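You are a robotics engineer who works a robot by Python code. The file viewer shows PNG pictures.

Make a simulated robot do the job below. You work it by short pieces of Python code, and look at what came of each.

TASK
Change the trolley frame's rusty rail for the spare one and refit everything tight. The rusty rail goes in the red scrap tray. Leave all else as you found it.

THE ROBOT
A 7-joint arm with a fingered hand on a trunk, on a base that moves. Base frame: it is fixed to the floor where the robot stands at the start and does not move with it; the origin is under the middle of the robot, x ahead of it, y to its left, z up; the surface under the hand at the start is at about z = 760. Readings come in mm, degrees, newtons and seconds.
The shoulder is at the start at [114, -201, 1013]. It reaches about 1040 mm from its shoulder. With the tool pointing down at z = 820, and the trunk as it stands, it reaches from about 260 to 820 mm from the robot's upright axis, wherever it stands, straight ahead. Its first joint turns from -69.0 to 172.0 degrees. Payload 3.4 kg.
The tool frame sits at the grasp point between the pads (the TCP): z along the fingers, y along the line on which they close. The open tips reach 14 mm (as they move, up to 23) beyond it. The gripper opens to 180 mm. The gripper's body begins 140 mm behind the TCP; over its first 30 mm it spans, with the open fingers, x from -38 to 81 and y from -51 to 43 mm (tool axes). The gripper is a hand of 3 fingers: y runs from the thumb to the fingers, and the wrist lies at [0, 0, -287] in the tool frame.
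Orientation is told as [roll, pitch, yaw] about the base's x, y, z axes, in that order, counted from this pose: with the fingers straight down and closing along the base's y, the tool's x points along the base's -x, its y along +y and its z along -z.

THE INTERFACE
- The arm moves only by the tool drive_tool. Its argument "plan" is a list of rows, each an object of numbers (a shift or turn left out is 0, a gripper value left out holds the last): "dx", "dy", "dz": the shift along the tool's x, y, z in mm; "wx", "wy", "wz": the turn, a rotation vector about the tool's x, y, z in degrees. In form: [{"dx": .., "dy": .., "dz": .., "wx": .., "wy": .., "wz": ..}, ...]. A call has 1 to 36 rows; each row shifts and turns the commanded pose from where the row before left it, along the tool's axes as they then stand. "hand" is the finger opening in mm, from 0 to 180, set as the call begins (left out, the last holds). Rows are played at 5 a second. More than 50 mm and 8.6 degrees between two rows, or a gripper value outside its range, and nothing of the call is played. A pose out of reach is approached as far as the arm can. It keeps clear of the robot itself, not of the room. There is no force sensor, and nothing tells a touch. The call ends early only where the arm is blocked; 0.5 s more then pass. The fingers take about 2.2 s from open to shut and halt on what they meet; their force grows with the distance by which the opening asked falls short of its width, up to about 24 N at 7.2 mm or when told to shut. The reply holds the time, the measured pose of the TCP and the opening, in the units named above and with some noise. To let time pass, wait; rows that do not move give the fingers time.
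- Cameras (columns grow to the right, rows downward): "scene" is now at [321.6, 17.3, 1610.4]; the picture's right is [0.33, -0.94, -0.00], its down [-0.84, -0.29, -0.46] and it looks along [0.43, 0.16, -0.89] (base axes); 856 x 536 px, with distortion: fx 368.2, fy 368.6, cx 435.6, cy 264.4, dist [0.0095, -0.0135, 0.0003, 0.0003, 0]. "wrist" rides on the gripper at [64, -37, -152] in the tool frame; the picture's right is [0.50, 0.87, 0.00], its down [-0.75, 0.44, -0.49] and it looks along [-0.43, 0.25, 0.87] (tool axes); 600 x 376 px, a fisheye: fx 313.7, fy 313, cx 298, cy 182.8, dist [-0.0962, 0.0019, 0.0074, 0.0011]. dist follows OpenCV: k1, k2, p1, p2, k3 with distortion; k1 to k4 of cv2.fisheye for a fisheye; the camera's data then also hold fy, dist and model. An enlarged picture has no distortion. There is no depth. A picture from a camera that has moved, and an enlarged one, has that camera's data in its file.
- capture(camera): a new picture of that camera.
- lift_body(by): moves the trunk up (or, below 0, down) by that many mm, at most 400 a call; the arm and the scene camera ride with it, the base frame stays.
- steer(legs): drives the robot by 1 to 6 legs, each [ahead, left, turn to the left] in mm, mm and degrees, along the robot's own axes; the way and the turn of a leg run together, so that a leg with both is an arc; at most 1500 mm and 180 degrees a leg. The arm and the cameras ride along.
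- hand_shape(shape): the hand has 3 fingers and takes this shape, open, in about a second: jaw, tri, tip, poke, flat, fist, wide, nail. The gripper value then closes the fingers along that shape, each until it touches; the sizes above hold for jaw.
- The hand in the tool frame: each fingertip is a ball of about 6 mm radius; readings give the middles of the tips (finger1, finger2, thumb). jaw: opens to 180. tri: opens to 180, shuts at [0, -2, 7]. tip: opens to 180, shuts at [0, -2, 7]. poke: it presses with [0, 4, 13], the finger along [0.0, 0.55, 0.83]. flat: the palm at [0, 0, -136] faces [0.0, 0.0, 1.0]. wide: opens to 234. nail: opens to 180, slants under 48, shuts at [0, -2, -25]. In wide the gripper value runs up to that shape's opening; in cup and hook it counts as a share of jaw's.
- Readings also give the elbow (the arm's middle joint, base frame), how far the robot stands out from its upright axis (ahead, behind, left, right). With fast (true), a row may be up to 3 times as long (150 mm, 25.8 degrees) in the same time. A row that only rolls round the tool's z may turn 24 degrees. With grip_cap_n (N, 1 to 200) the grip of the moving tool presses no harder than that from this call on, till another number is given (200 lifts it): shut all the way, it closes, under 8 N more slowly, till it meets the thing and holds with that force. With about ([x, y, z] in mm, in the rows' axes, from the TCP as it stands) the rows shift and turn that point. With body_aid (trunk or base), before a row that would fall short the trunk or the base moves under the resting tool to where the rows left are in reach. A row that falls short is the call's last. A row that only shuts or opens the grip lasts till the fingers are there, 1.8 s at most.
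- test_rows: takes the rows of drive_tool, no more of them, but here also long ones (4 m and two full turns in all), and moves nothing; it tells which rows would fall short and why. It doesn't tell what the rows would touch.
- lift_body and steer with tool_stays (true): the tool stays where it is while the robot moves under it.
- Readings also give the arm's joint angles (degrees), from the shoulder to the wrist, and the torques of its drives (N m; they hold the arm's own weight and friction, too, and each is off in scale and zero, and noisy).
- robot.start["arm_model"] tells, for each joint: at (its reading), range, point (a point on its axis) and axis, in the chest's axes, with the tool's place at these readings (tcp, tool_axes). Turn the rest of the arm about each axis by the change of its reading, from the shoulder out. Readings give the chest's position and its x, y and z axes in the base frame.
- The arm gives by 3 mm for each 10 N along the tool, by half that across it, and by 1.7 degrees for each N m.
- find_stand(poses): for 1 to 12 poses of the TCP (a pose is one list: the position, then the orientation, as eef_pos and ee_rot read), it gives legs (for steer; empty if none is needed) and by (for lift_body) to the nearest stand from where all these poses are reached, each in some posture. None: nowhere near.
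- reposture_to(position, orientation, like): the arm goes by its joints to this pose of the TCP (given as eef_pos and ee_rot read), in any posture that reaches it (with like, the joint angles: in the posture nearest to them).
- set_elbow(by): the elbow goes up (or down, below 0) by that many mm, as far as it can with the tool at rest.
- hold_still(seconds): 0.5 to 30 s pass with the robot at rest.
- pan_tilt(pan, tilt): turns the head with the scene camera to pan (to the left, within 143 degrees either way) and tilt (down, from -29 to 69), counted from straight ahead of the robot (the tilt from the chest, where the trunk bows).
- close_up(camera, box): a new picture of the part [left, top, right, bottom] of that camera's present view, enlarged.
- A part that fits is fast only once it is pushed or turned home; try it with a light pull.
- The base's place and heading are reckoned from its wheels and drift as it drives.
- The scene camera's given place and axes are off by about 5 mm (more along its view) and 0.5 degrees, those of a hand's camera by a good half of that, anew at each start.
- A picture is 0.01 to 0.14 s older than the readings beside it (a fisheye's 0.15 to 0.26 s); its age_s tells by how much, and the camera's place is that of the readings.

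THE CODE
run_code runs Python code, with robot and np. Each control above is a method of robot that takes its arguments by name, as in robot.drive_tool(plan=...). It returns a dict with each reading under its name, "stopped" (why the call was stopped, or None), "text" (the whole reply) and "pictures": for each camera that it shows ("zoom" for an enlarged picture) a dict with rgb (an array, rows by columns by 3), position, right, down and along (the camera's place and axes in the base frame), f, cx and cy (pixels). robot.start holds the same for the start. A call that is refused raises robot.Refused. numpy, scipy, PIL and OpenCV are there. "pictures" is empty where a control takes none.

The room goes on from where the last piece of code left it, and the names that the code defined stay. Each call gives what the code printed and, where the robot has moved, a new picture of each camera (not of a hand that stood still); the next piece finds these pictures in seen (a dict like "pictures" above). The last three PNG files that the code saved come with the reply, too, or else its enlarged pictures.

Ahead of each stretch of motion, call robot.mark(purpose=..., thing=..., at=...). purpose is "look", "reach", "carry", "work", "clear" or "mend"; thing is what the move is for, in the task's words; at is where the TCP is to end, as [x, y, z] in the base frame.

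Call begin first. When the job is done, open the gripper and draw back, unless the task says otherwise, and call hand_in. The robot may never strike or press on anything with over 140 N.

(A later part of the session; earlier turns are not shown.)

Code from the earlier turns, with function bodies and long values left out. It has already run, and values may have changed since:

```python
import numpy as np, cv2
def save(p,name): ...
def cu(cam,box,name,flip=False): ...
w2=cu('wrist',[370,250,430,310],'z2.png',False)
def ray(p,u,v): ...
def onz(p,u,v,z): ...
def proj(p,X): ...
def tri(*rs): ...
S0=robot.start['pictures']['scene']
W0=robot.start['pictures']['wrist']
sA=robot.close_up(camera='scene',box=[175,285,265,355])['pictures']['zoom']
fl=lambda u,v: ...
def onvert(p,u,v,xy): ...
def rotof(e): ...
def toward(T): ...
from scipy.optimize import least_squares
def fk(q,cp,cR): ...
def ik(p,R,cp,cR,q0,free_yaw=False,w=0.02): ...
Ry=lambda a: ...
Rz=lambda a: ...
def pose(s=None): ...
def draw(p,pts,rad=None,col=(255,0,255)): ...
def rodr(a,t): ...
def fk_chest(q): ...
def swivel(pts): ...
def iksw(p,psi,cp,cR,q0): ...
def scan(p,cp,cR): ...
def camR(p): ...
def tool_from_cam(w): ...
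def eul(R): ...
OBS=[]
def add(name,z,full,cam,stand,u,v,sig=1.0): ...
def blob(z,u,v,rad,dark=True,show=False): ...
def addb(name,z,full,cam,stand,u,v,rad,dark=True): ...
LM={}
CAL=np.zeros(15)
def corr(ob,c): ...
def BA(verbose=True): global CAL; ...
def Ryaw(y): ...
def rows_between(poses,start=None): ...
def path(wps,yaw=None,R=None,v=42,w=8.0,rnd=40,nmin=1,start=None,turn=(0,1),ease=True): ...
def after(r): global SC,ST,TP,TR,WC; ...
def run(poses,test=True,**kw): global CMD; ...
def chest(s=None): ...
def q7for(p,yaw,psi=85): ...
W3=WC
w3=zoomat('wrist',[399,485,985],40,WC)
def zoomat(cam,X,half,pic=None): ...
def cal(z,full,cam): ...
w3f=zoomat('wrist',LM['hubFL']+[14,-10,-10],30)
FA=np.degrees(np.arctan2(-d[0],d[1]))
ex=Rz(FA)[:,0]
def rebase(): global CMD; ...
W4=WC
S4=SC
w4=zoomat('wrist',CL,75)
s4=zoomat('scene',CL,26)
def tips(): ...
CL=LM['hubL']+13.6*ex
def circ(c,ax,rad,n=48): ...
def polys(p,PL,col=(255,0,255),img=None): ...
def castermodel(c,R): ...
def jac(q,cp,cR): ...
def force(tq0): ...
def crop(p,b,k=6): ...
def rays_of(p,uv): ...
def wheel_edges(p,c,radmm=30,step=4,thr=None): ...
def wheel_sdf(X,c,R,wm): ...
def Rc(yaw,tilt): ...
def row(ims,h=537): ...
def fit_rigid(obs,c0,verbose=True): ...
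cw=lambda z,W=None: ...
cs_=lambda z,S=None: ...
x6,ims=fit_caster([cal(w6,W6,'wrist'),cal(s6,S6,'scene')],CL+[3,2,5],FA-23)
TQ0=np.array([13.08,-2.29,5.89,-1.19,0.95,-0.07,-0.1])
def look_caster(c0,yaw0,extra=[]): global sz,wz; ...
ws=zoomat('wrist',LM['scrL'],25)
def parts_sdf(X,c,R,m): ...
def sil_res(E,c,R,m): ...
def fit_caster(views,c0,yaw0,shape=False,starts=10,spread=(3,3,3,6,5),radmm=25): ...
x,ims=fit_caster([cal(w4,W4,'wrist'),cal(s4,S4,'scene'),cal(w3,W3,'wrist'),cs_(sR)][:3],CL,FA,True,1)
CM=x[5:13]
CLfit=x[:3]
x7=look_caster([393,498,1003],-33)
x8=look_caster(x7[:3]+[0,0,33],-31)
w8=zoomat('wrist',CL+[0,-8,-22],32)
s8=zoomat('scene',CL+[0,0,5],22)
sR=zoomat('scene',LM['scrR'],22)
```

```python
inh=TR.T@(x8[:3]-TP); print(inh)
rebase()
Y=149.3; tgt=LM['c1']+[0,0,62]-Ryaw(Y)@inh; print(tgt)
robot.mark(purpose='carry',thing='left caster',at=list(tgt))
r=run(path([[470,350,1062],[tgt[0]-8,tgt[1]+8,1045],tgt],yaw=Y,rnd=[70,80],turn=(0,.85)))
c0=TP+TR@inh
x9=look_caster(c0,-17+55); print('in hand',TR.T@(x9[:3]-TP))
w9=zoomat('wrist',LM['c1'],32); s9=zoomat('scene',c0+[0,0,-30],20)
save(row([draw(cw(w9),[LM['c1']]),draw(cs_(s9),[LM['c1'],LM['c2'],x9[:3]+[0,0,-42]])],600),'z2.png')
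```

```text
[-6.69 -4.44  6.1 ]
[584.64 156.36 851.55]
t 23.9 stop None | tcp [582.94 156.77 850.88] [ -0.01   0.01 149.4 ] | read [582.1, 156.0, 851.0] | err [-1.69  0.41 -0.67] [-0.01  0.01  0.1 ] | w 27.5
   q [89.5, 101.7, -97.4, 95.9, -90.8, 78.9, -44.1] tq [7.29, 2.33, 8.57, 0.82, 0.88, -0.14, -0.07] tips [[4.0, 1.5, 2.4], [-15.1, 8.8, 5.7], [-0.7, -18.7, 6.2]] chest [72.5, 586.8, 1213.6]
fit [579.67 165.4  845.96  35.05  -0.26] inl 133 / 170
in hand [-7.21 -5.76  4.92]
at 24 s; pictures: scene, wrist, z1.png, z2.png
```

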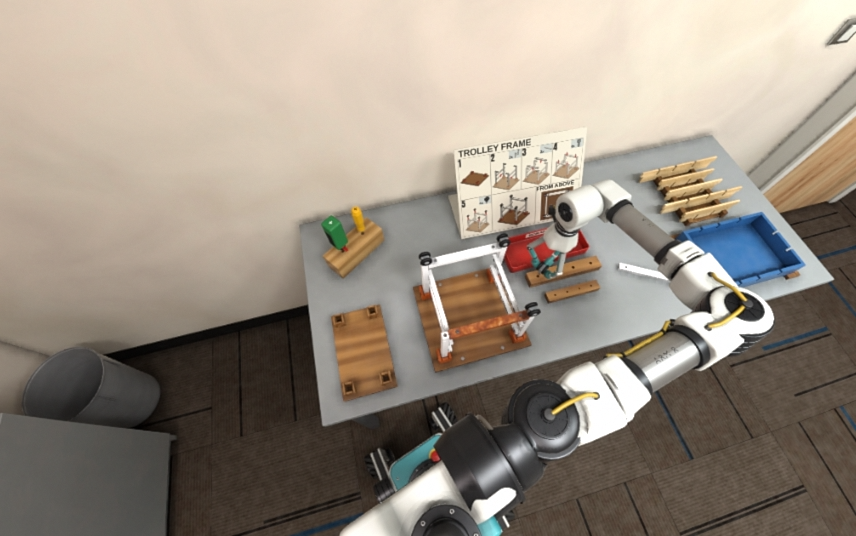

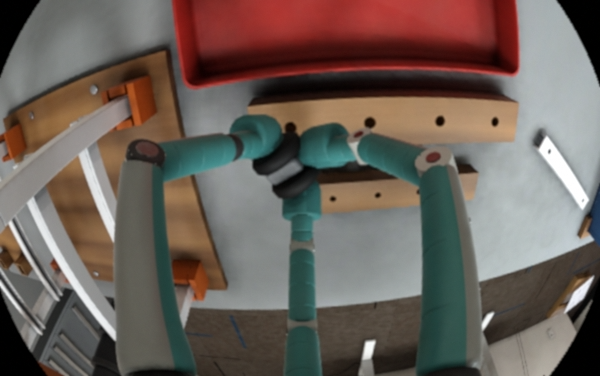

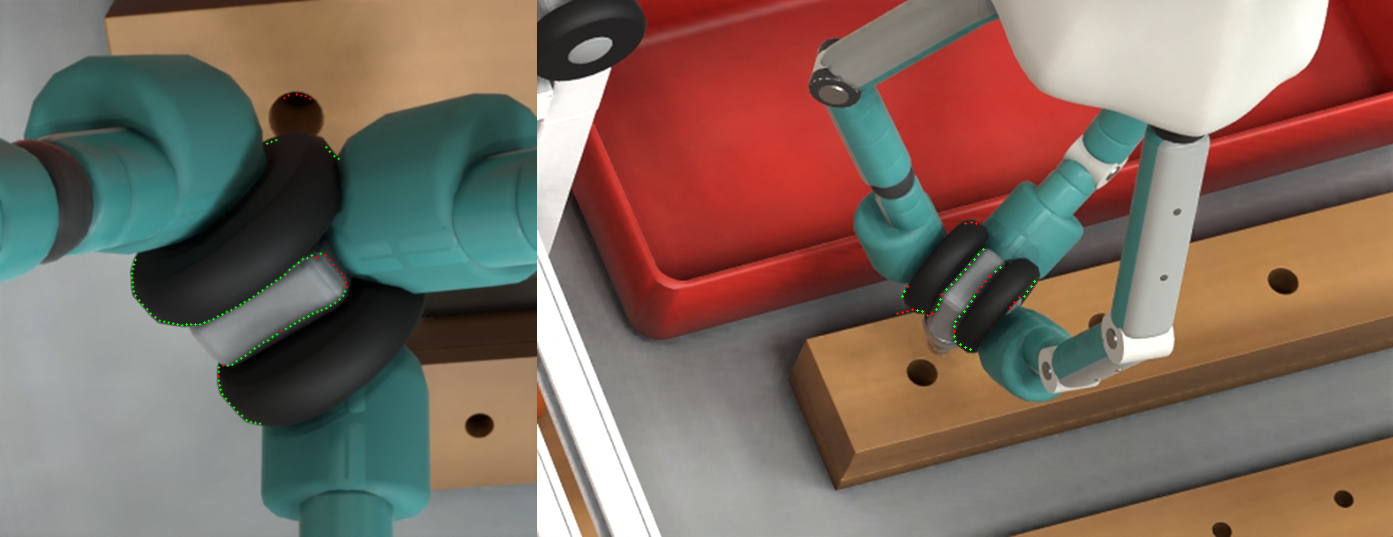

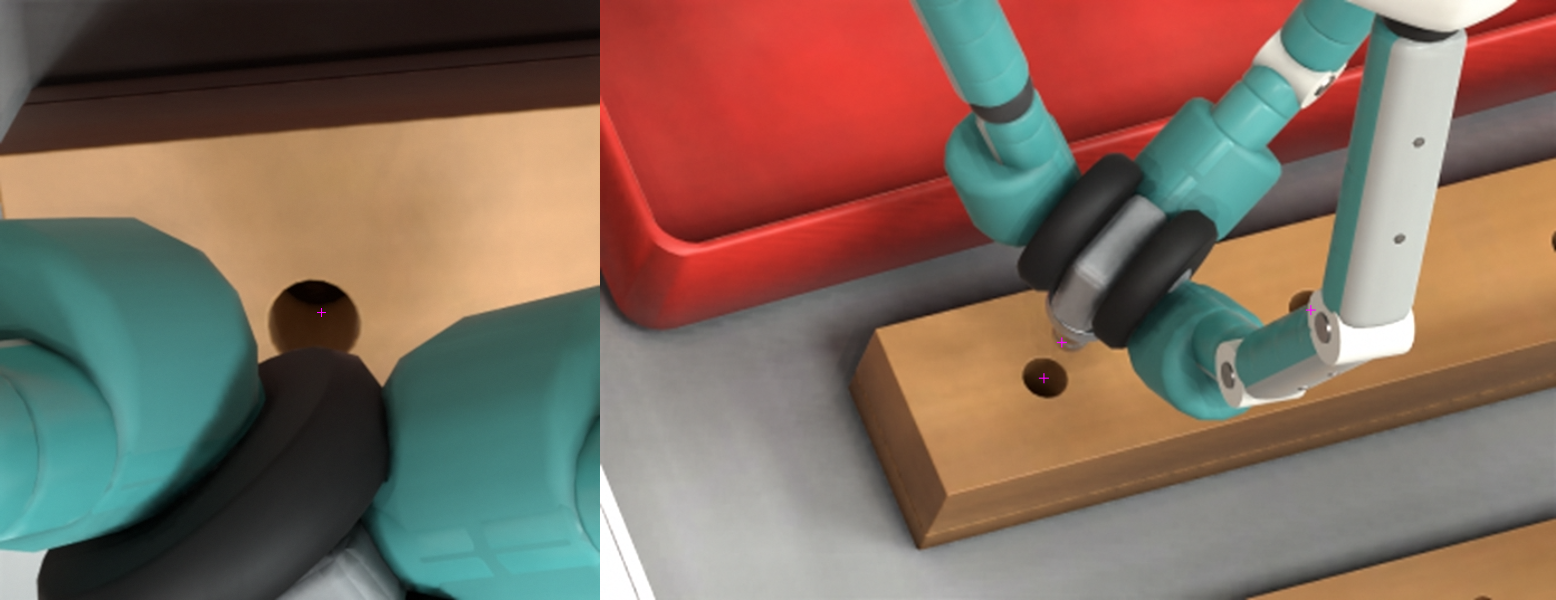

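```python
W9=WC;S9=SC
def auto(name,cam,rad_mm,half=None,dark=True):
    full=WC if cam=='wrist' else SC
    z=zoomat(cam,LM[name],half or (24 if cam=='wrist' else 22)); zc=cal(z,full,cam); u,v=proj(zc,LM[name])
    k=z['f']/((LM[name]-zc['position'])@zc['along']); a,b,dia=blob(z,u,v,rad_mm*k,dark)
    print(name,cam,'off mm',np.array([a-u,b-v])/k,'dia',round(dia/k,2)); add(name,z,full,cam,1,a,b); return draw(zc,[LM[name]])
ims=[auto(n,'wrist',rr) for n,rr in [('c2',8),('c3',8),('c4',8),('s2',6),('s3',6)]]
add('c1',w9,W9,'wrist',1,315,325,1.5)
ims+=[auto('c1','scene',8),auto('c3','scene',8),auto('s1','scene',6),auto('s4','scene',6),auto('r1','scene',5.5)]
BA(['c1','c2','c3','c4','s1','s2','s3','s4','r1','scrL','hubL','ytop'])
s9b=zoomat('scene',x9[:3]+[0,0,-18],12); w9b=zoomat('wrist',x9[:3],36)
save(row([s9b['rgb']],1074),'z1.png'); save(row([w9b['rgb']],900),'z2.png')
```

```text
c2 wrist off mm [-0.74  0.84] dia 9.3
c3 wrist off mm [-0.7   0.84] dia 9.47
c4 wrist off mm [-0.62  0.77] dia 9.52
s2 wrist off mm [-0.66  0.76] dia 5.43
s3 wrist off mm [ 3.45 -0.21] dia 8.9
c1 scene off mm [ 0.02 -0.03] dia 8.9
c3 scene off mm [-0.02  0.1 ] dia 8.85
s1 scene off mm [0.01 0.03] dia 5.62
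s4 scene off mm [-0.11 -0.01] dia 5.65
r1 scene off mm [-0.1   0.07] dia 5.94
c1 [580.12 163.71 784.5 ] sd [0.38 0.41 3.29] res [0.16 0.29 0.43 0.08 0.08 0.12]
c2 [584.78 103.87 784.13] sd [0.41 0.47 3.29] res [0.27 0.3  0.2  0.22 0.1  0.11]
c3 [589.26  43.99 784.07] sd [0.45 0.52 3.29] res [0.37 0.06 0.26 0.09 0.12 0.06]
c4 [593.79 -15.95 783.98] sd [0.51 0.58 3.29] res [0.39 0.19 0.24 0.11]
hubL [381.71 495.95 991.04] sd [0.5  0.41 3.26] res [0.2  0.24 0.26 0.2 ]
r1 [ 564.3  -129.78  770.37] sd [0.78 0.93 3.6 ] res [0.05 0.12 0.14 0.14 0.08]
s1 [512.86 128.39 776.08] sd [0.52 0.47 3.35] res [0.22 0.08 0.06 0.14 0.09 0.04]
s2 [515.79  88.78 776.25] sd [0.44 0.43 3.28] res [0.1  0.21 0.29 0.22 0.1 ]
s3 [519.44  47.22 775.34] sd [0.47 0.61 3.29] res [1.27 1.73 0.77 0.95 2.3 ]
s4 [521.87   8.65 776.17] sd [0.61 0.58 3.41] res [0.1  0.2  0.25 0.07 0.09]
scrL [397.24 471.08 971.92] sd [0.41 0.39 3.25] res [0.24 0.12 0.19 0.8  0.14 0.34]
ytop [816.81 679.8  952.05] sd [0.95 0.76 3.46] res [0.31 0.31 0.14 0.9 ]
scene [ 0.66  4.27  8.05  0.28  0.   -0.37] wrist [-0.53  1.63 -1.31  0.44 -0.24 -0.17] odo [6.82 9.07 0.53]
 sd [1.01 1.62 2.89 0.04 0.04 0.06 0.81 1.66 2.82 0.1  0.11 0.08 0.48 0.45
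 0.04]
at 24 s; pictures: z1.png, z2.png
```

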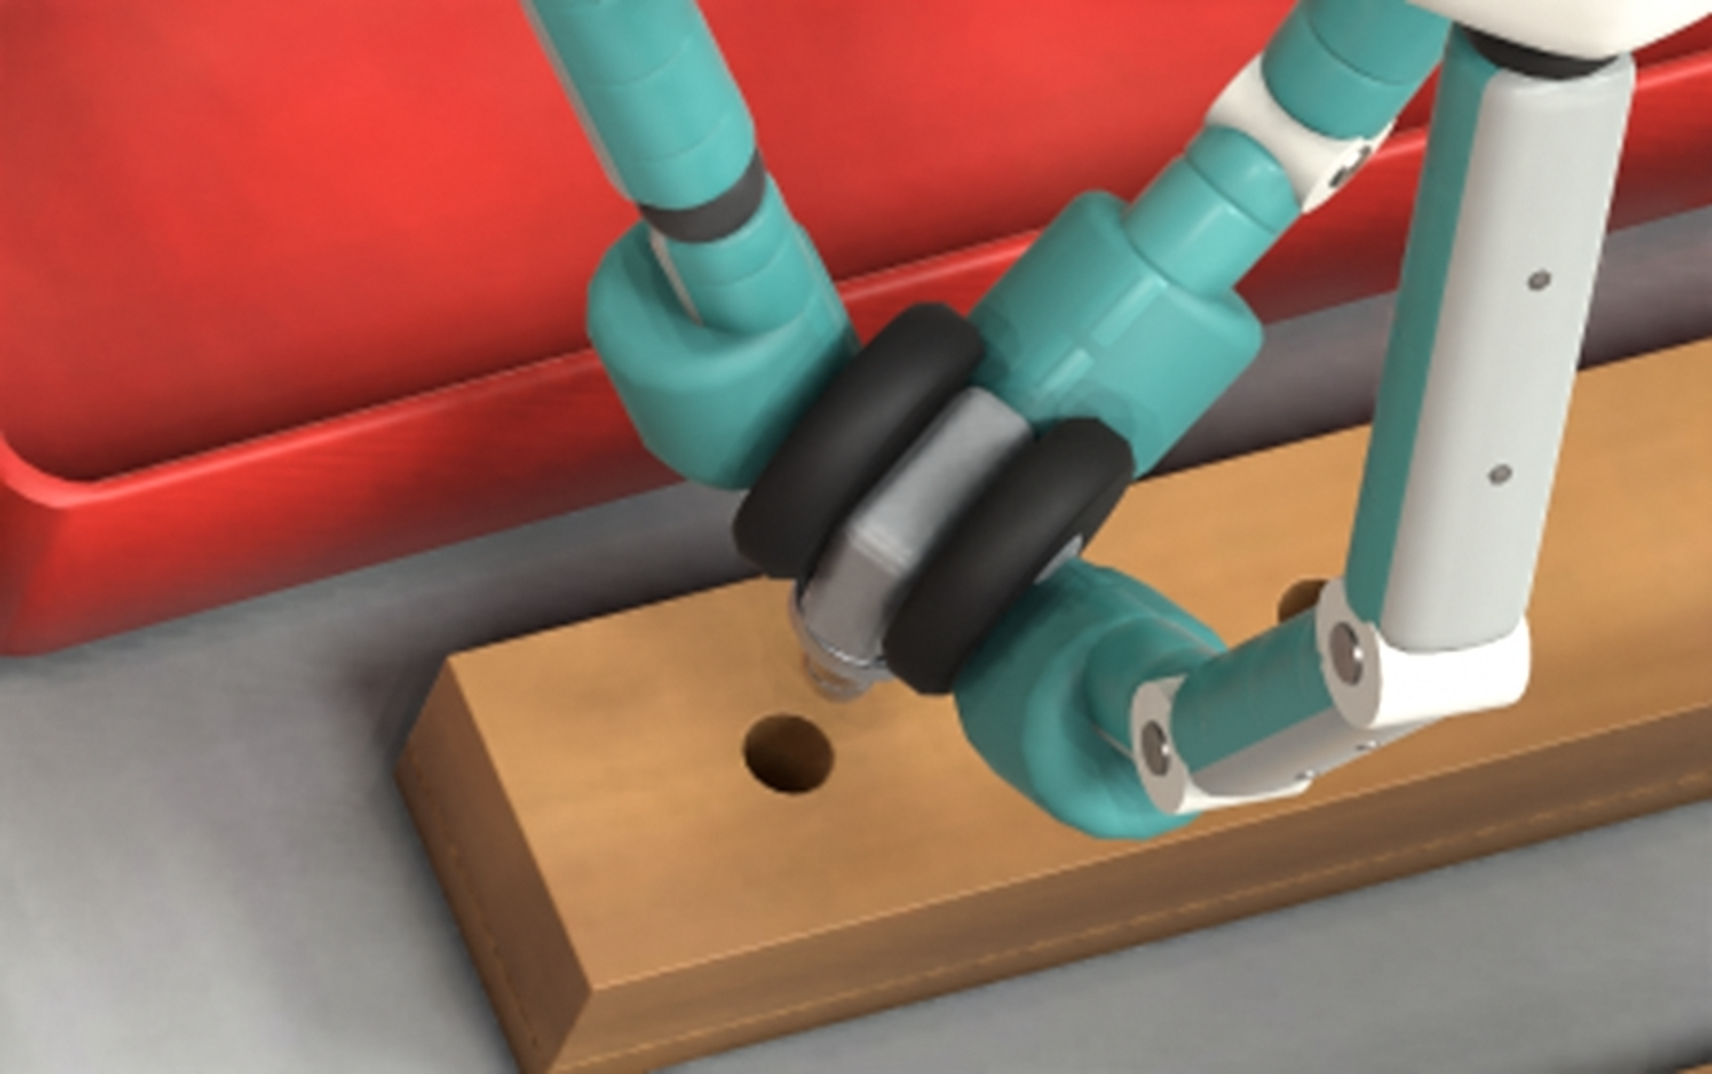

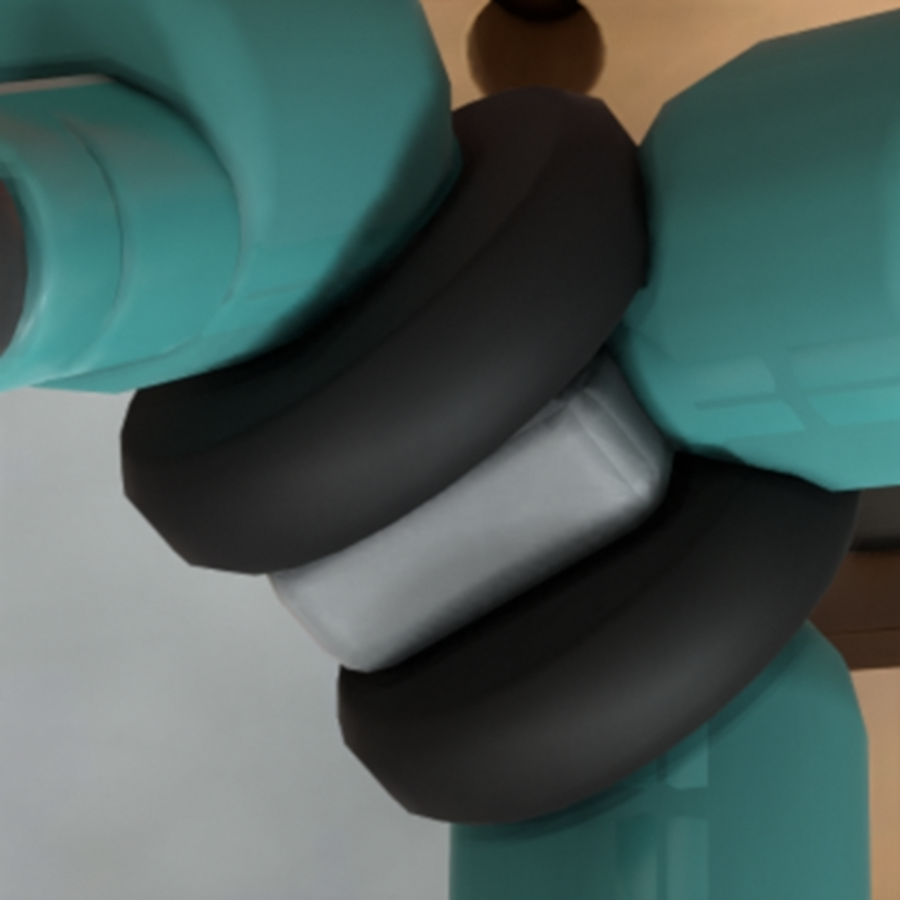

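```python
k=[i for i,o in enumerate(OBS) if o['n']=='s3' and o['vid']==id(W9)]; OBS.pop(k[0]); BA(['c1','s3','scrL','scrR','hubL','hubR'])
CL=LM['hubL']+13.6*ex; CR=LM['hubR']+13.6*ex
def wire(c,R,top=9.0,hy=10.0,hx=4.3,zc=-22.5,L=40):
    T=lambda x:c+R@np.array(x,float); z=R[:,2]
    return [[T(x) for x in [(-hx,-hy,top),(hx,-hy,top),(hx,hy,top),(-hx,hy,top),(-hx,-hy,top)]],circ(T((0,0,zc)),z,6.5),circ(T((0,0,-L)),z,3.8),[T((0,0,top)),T((0,0,-L))]]
def big(p,k):
    q=dict(p); q['rgb']=cv2.resize(p['rgb'],None,fx=k,fy=k,interpolation=cv2.INTER_CUBIC); q['f']=p['f']*k; q['cx']=(p['cx']+.5)*k-.5; q['cy']=(p['cy']+.5)*k-.5; return q
def around(p,X,mm,size=600,PL=None,cols=None):
    k=p['f']/((X-p['position'])@p['along']); u,v=proj(p,X); s=size/(2*mm*k)
    M=np.array([[s,0,size/2-s*u],[0,s,size/2-s*v]]); q=dict(p); q['rgb']=cv2.warpAffine(p['rgb'],M,(size,size),flags=cv2.INTER_CUBIC)
    q['f']=p['f']*s; q['cx']=p['cx']*s+M[0,2]; q['cy']=p['cy']*s+M[1,2]; return q
x4,_=fit_caster([cal(w4,W4,'wrist'),cal(s4,S4,'scene'),cal(w3,W3,'wrist')],CL,FA,False,1)
sRn=zoomat('scene',CR,14); xr,_=fit_caster([cs_(sRn)],CR,FA,False,1)
A=polys(around(cal(w3,W3,'wrist'),x4[:3],22),wire(x4[:3],Rz(FA)))
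B=polys(around(cs_(sRn),CR,22),wire(CR,Rz(FA)))
sFR=zoomat('scene',LM['hubFR'],14); CFR=LM['hubFR']+13.6*ex
C=polys(around(cs_(sFR),CFR,22),wire(CFR,Rz(FA)))
save(np.hstack([A,B,C]),'z1.png')
x9,_=fit_caster([cw(w9b),cs_(s9b),cw(wz)],x9[:3],35,False,3)
def Rc3(x,a): return Rc(x[3],x[4])@rodr([1,0,0],np.radians(a))
qa=around(cw(w9b),x9[:3],22,900); qb=around(cs_(s9b),x9[:3]+[0,0,-10],24,900)
out=[]
for q in (qa,qb):
    im=polys(q,wire(x9[:3],Rc3(x9,0))); im=polys(q,wire(x9[:3],Rc3(x9,-8)),(0,255,0),im); out.append(im)
save(np.hstack(out),'z2.png')
```

```text
c1 [580.12 163.95 784.58] sd [0.39 0.4  3.31] res [0.18 0.2  0.26 0.14 0.05 0.19]
hubL [381.83 496.18 991.02] sd [0.5  0.4  3.28] res [0.25 0.25 0.24 0.22]
hubR [397.59 284.78 990.74] sd [0.52 0.46 3.29] res [0.14 0.1  0.07]
s3 [518.81  48.96 776.31] sd [0.59 0.54 3.41] res [0.15 0.2  0.11 0.09]
scrL [397.37 471.28 971.86] sd [0.41 0.38 3.27] res [0.24 0.21 0.14 0.69 0.18 0.41]
scrR [409.32 311.64 971.58] sd [0.54 0.47 3.31] res [0.53 0.22 0.42]
scene [ 0.41  4.49  8.37  0.29  0.   -0.37] wrist [-0.96  1.66 -1.47  0.43 -0.17 -0.2 ] odo [6.88 9.29 0.53]
 sd [1.   1.64 2.91 0.04 0.04 0.06 0.8  1.67 2.84 0.1  0.11 0.08 0.48 0.45
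 0.04]
fit [395.16 497.37 991.22   4.09  -0.11] inl 374 / 503
fit [409.61 286.62 994.65   4.14   0.26] inl 169 / 175
fit [579.14 165.12 845.56  34.87  -0.39] inl 292 / 370
at 24 s; pictures: z1.png, z2.png
```

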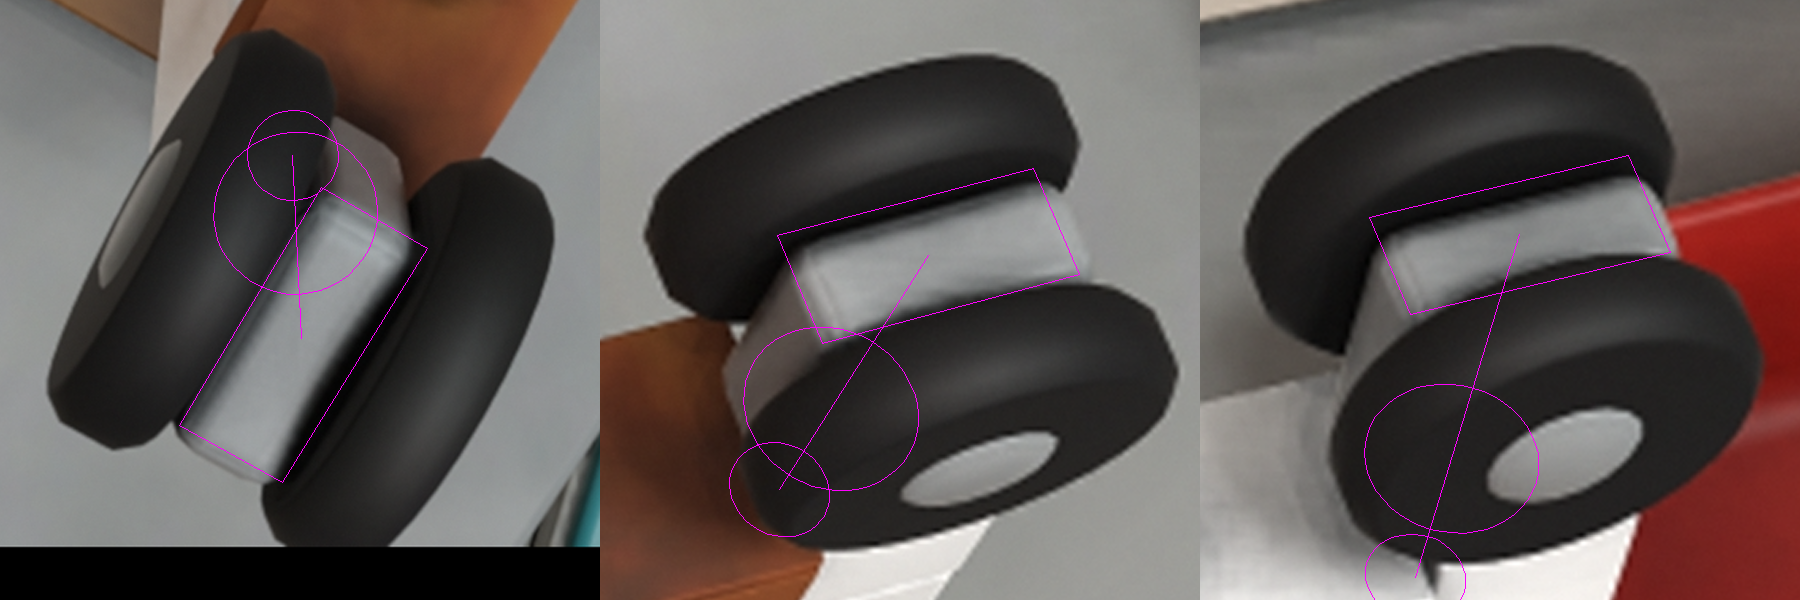

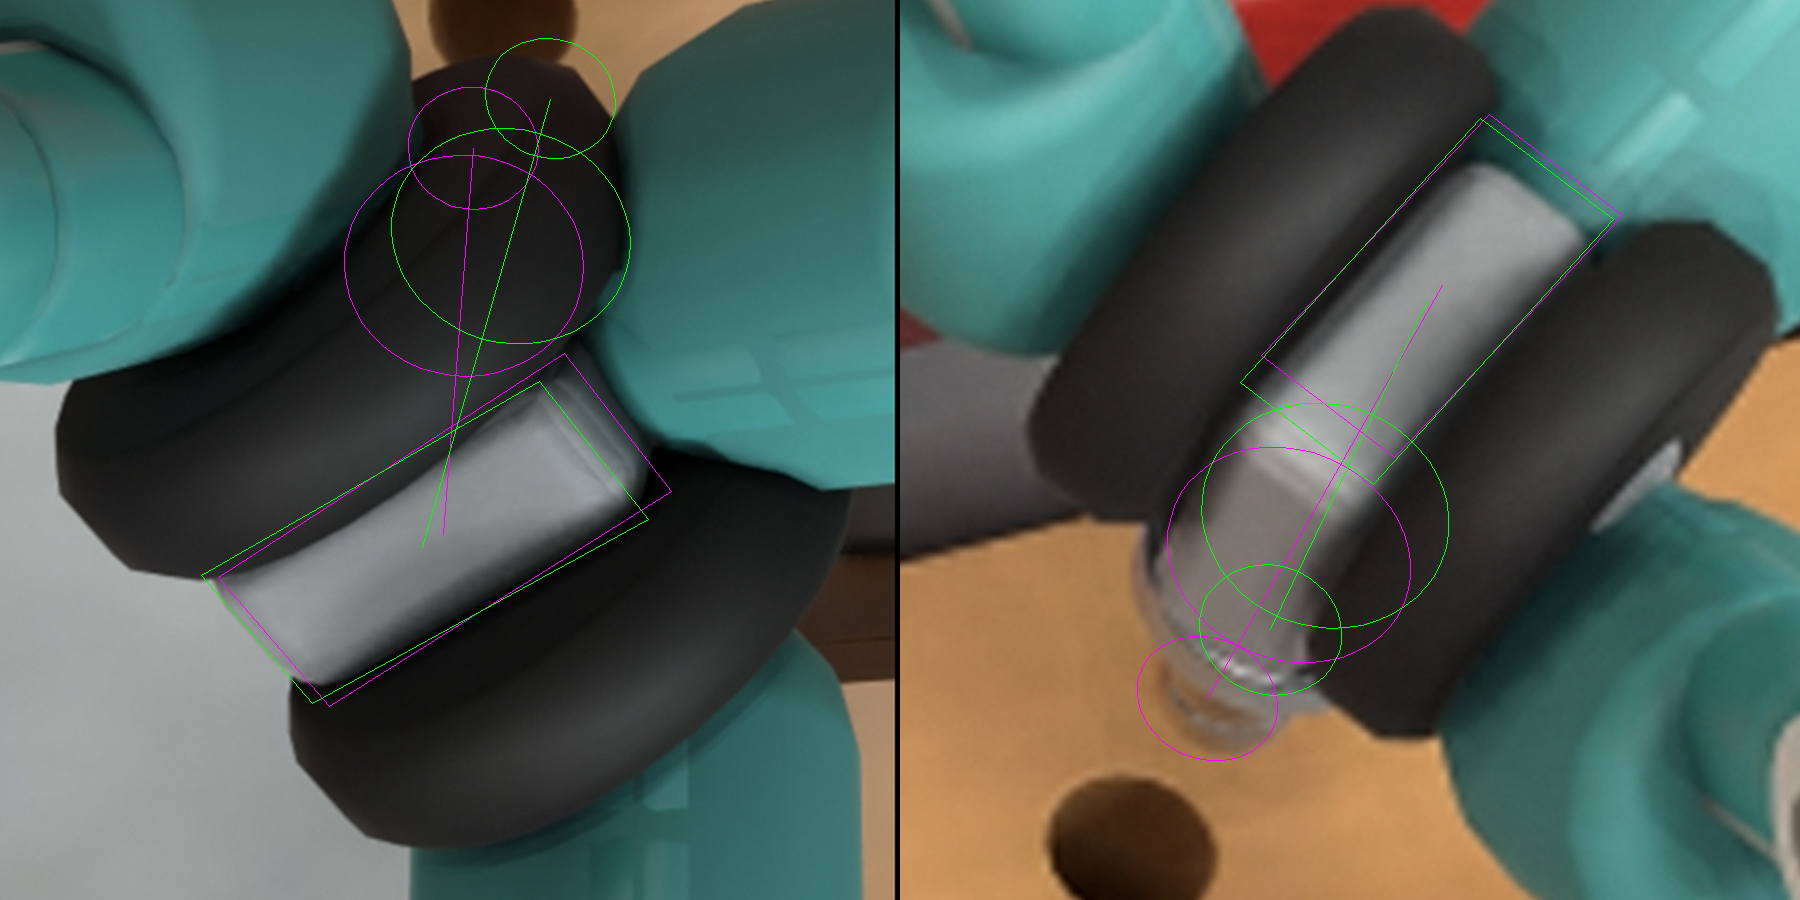

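```python
def line2d(p,u,v,c,R):
    o,d=ray(p,u,v); o=(o-c)@R; d=d@R; d2=d[1:]/np.linalg.norm(d[1:]); n=np.array([-d2[1],d2[0]]); return n,n@o[1:]
qA=around(cal(w3,W3,'wrist'),x4[:3],22); qB=around(cs_(sRn),CR,22); qC=around(cs_(sFR),CFR,22)
xfr,_=fit_caster([cs_(sFR)],CFR,FA,False,1)
und=[(qA,362,222,x4[:3],-1,'r'),(qA,215,466,x4[:3],1,'s'),(qB,220,297,xr[:3],1,'r'),(qB,475,222,xr[:3],-1,'s'),(qC,205,275,xfr[:3],1,'r'),(qC,455,212,xfr[:3],-1,'s')]
UL=[(line2d(p,u,v,c,Rz(FA)),s,k) for p,u,v,c,s,k in und]
def eres(L,b,a=0):
    M=np.array([[np.cos(a),-np.sin(a)],[np.sin(a),np.cos(a)]])
    return np.array([n@(M@np.array([s*(b[0] if k=='r' else b[2]),b[1]]))-e for (n,e),s,k in L])
s=least_squares(lambda b:eres(UL,b),[9,7,10]); BD=s.x; print(BD,s.fun)
cur=[(qa,590,445,-1,'r'),(qa,255,640,1,'s'),(qb,400,478,1,'r'),(qb,630,198,-1,'s')]
L=[(line2d(p,u,v,x9[:3],Rc(x9[3],x9[4])),s,k) for p,u,v,s,k in cur]
for a in (-12,-8,-4,0,4,8): print(a,eres(L,BD,np.radians(a)))
# collar and stem tip lines
for nm,u,v in [('collar near edge',290,668),('tip near edge',300,742),('side bottom',310,622)]:
    n,e=line2d(qb,u,v,x9[:3],Rc(x9[3],x9[4])); print(nm,[(z,round((e-n[1]*z)/n[0],1)) for z in (-18,-20,-23.5,-36,-40,-44)])
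n,e=line2d(qA,368,135,x4[:3],Rz(FA)); print('und bottom',[(z,round((e-n[1]*z)/n[0],1)) for z in (-16,-18,-20,-23.5)])
n,e=line2d(qB,135,385,xr[:3],Rz(FA)); print('und bottom',[(z,round((e-n[1]*z)/n[0],1)) for z in (-16,-18,-20,-23.5)])
sL=zoomat('scene',CL+[0,-10,-22],16); save(big(sL,2),'z1.png')
```

```text
fit [605.46 303.46 999.3    4.4   -0.79] inl 151 / 165
[ 8.71  7.34 11.33] [ 0.24 -0.49 -0.01 -0.02  0.26 -0.48]
-12 [ 1.24  0.23 -1.94 -2.12]
-8 [ 0.51  0.22 -2.64 -2.3 ]
-4 [-0.19  0.15 -3.35 -2.43]
0 [-0.86  0.   -4.09 -2.48]
4 [-1.51 -0.2  -4.85 -2.47]
8 [-2.11 -0.47 -5.63 -2.4 ]
collar near edge [(-18, np.float64(11.9)), (-20, np.float64(10.7)), (-23.5, np.float64(8.7)), (-36, np.float64(1.5)), (-40, np.float64(-0.8)), (-44, np.float64(-3.1))]
tip near edge [(-18, np.float64(15.1)), (-20, np.float64(13.9)), (-23.5, np.float64(11.9)), (-36, np.float64(4.7)), (-40, np.float64(2.5)), (-44, np.float64(0.2))]
side bottom [(-18, np.float64(8.9)), (-20, np.float64(7.7)), (-23.5, np.float64(5.7)), (-36, np.float64(-1.5)), (-40, np.float64(-3.8)), (-44, np.float64(-6.1))]
und bottom [(-16, np.float64(-9.6)), (-18, np.float64(-9.2)), (-20, np.float64(-8.8)), (-23.5, np.float64(-8.1))]
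und bottom [(-16, np.float64(9.0)), (-18, np.float64(8.3)), (-20, np.float64(7.6)), (-23.5, np.float64(6.4))]
at 24 s; pictures: z1.png
```

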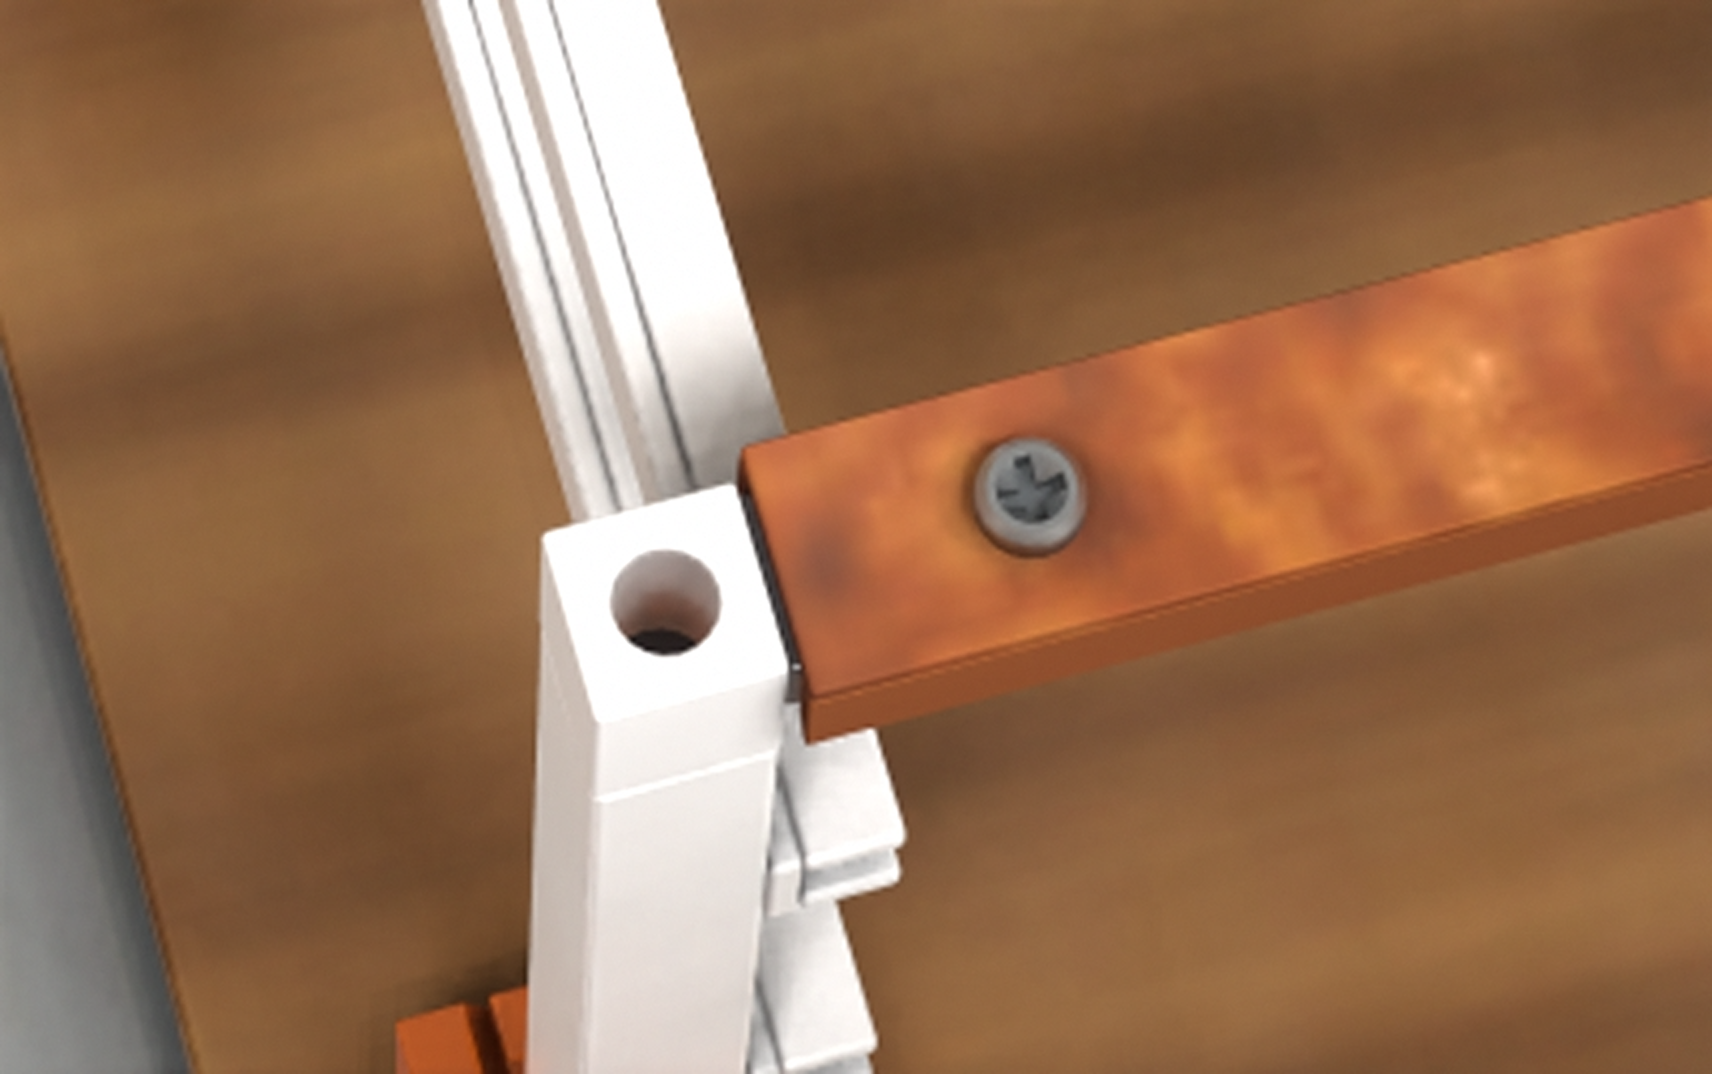

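```python
CFL=LM['hubFL']+13.6*ex; CFR=LM['hubFR']+13.6*ex
def fixc(p,u,v,hub):
    o,d=ray(p,u,v); t=(hub-o)@d; return o+t*d+13.6*ex
def c0_(z,full,cam):
    c=cal(z,full,cam); M=rodr([0,0,1],np.radians(CAL[14])); c['position']=M@c['position']+[CAL[12],CAL[13],0]
    for a in ('right','down','along'): c[a]=M@c[a]
    return c
def wire2(c,R,top=5,hy=10.3,hx=4.5,bot=-20,zc=-23.5,L=40,rc=7):
    T=lambda x:c+R@np.array(x,float); z=R[:,2]
    sq=lambda h:[T(x) for x in [(-hx,-hy,h),(hx,-hy,h),(hx,hy,h),(-hx,hy,h),(-hx,-hy,h)]]
    return [sq(top),sq(bot),circ(T((0,0,zc)),z,rc),circ(T((0,0,-L)),z,3.8)]+[[a,b] for a,b in zip(sq(top)[:4],sq(bot))]
p1=cal(w3f,W3,'wrist'); c1_=fixc(p1,394,364,LM['hubFL']); p2=c0_(w2,W0,'wrist'); c2_=fixc(p2,289,225,LM['hubFR']); p3=c0_(sA,S0,'scene'); c3_=fixc(p3,224,275,LM['hubL'])
save(np.hstack([polys(around(p,c+[0,0,-5],26),wire2(c,Rz(FA))) for p,c in ((p1,c1_),(p2,c2_),(p3,c3_))]),'z1.png')
out=[]
for q in (qa,qb):
    im=polys(q,wire2(x9[:3],Rc3(x9,0))); out.append(im)
save(np.hstack(out),'z2.png')
```

```text
at 24 s; pictures: z1.png, z2.png
```

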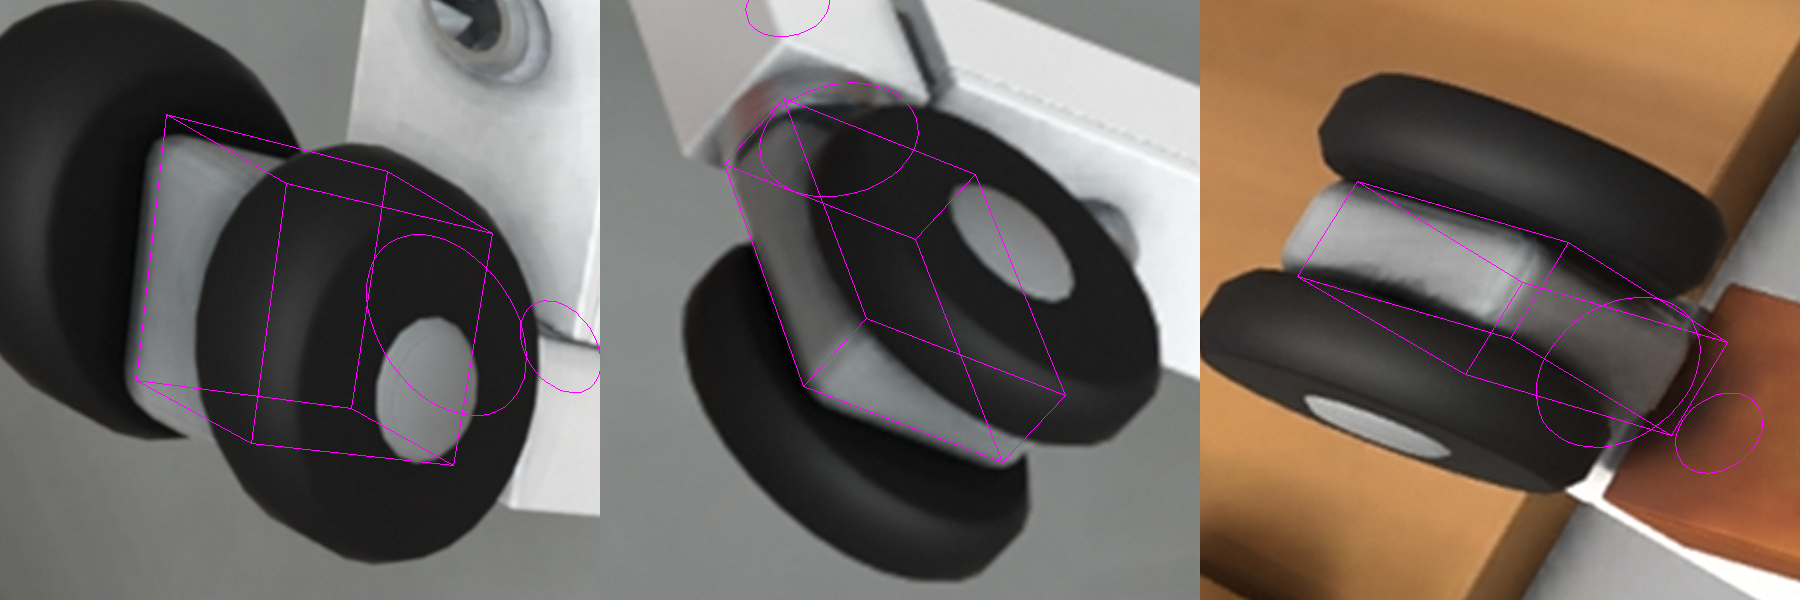

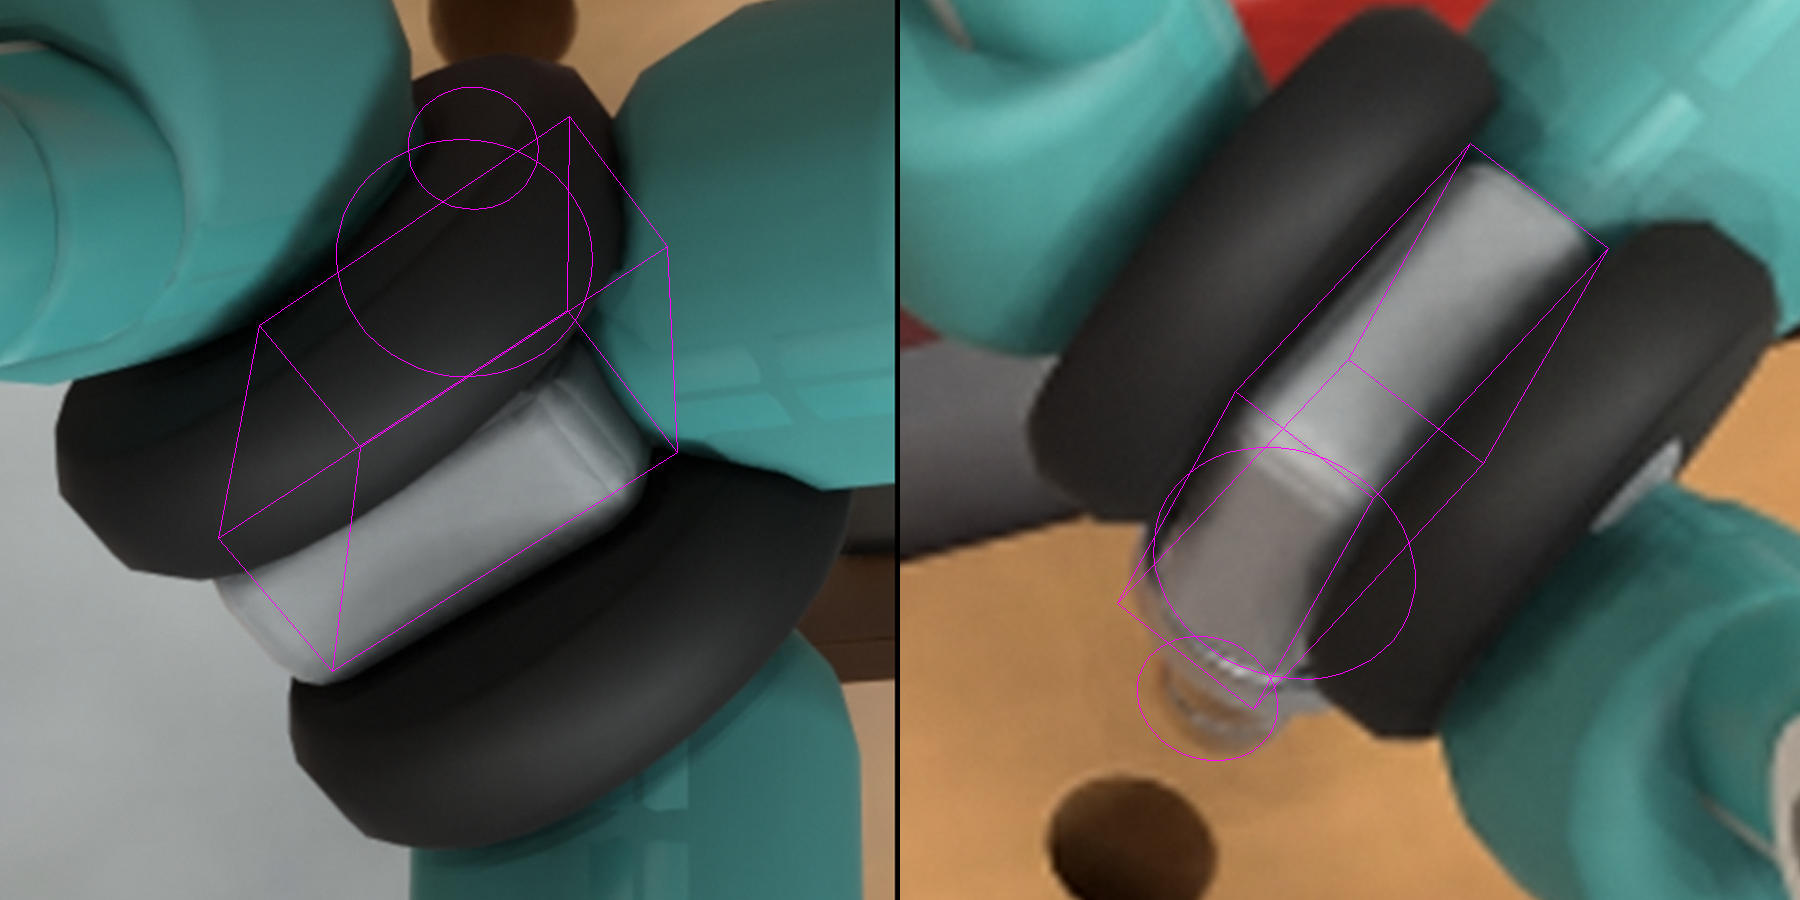

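```python
sLb=cs_(big(sL,2)); w8c=cal(w8,[x for x in [None]][0] or W9,'wrist') if False else None
zr=LM['scrL'][2]
P=onz(sLb,1032,487,zr); print('screw',P,LM['scrL'])
for z in (968,967,966,964):
    H=onz(sLb,666,602,z); print(z,'hole rel screw',Rz(-FA)@(H-P),'leg corners',[(Rz(-FA)@(onz(sLb,u,v,z)-P))[:2] for u,v in [(543,535),(735,484),(787,668),(599,722)]],'rail',[(Rz(-FA)@(onz(sLb,u,v,z)-P))[:2] for u,v in [(742,447),(806,698)]])
print('hole dia',110/ (sLb['f']/((P-sLb['position'])@sLb['along'])))
```

```text
screw [397.77 471.01 971.86] [397.37 471.28 971.86]
968 hole rel screw [-0.27 30.01 -3.86] leg corners [array([ 7.52, 37.91]), array([ 7.54, 22.1 ]), array([-7.9 , 22.29]), array([-8.2 , 37.73])] rail [array([10.31, 20.73]), array([-10.61,  21.52])]
967 hole rel screw [ 0.02 29.91 -4.86] leg corners [array([ 7.82, 37.81]), array([ 7.84, 21.99]), array([-7.62, 22.17]), array([-7.92, 37.63])] rail [array([10.61, 20.61]), array([-10.33,  21.41])]
966 hole rel screw [ 0.31 29.8  -5.86] leg corners [array([ 8.12, 37.72]), array([ 8.14, 21.88]), array([-7.33, 22.06]), array([-7.64, 37.54])] rail [array([10.92, 20.5 ]), array([-10.05,  21.29])]
964 hole rel screw [ 0.89 29.59 -7.86] leg corners [array([ 8.72, 37.53]), array([ 8.74, 21.65]), array([-6.77, 21.83]), array([-7.07, 37.35])] rail [array([11.52, 20.27]), array([-9.49, 21.06])]
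hole dia 8.679125743588857
at 24 s; pictures: none, as the robot has not moved
```

```python
q2=around(p2,c2_+[0,0,-5],26); q3=around(p3,c3_+[0,0,-5],26)
RL=Rz(FA); RR_=Rz(FA+180)
und=[(qA,362,222,x4[:3],RL,-1,'r'),(qA,215,466,x4[:3],RL,1,'s'),(qB,220,297,xr[:3],RR_,-1,'r'),(qB,475,222,xr[:3],RR_,1,'s'),(qC,205,275,xfr[:3],RR_,-1,'r'),(qC,455,212,xfr[:3],RR_,1,'s'),
     (q3,320,280,c3_,RL,-1,'r'),(q3,100,215,c3_,RL,1,'s'),(q2,232,360,c2_,RR_,1,'r'),(q2,415,458,c2_,RR_,-1,'s')]
UL=[(line2d(p,u,v,c,R),s,k) for p,u,v,c,R,s,k in und]
def eres(L,b,a=0):
    h,m,t,rho=b; M=np.array([[np.cos(a),-np.sin(a)],[np.sin(a),np.cos(a)]]); out=[]
    for (n,e),s,k in L:
        cc=np.array([m+s*(h-rho),t-rho])
        if k=='r': out.append(n@(M@(cc+rho*np.array([s,1])*.707))-e)
        else: out.append(n@(M@cc)+rho*np.sign(n[0]*s)-e)
    return np.array(out)
s=least_squares(lambda b:np.r_[eres(UL,b),(b[3]-1.5)*.3],[10.3,1.3,5,1.5]); BD=s.x; print(BD,s.fun)
for a in (-16,-12,-8,-4,0,4): print(a,eres(L,BD,np.radians(a)))
def wire2(c,R,hx=4.5,bot=-20,zc=-23.5,L=40,rc=7.5,tr=4.0):
    hy,m,top,_=BD; T=lambda x:c+R@np.array(x,float); z=R[:,2]
    sq=lambda h:[T(x) for x in [(-hx,m-hy,h),(hx,m-hy,h),(hx,m+hy,h),(-hx,m+hy,h),(-hx,m-hy,h)]]
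    return [sq(top),sq(bot),circ(T((0,tr,zc)),z,rc),circ(T((0,tr,-L)),z,3.8)]+[[a,b] for a,b in zip(sq(top)[:4],sq(bot))]
save(np.hstack([polys(around(p,c+[0,0,-5],26),wire2(c,R)) for p,c,R in ((p1,c1_,RL),(p2,c2_,RR_),(p3,c3_,RL))]),'z1.png')
save(np.hstack([polys(q,wire2(x9[:3],Rc3(x9,-7))) for q in (qa,qb)]),'z2.png')
```

```text
[10.53  1.32  7.25  1.33] [ 0.02 -0.35 -0.25  0.09 -0.53  0.56  0.63 -0.22 -0.13  0.28 -0.05]
-16 [1.64 0.01 1.51 0.5 ]
-12 [0.91 0.11 0.82 0.27]
-8 [0.22 0.15 0.1  0.09]
-4 [-0.46  0.13 -0.67 -0.05]
0 [-1.1   0.06 -1.48 -0.14]
4 [-1.71 -0.08 -2.31 -0.18]
at 24 s; pictures: z1.png, z2.png
```

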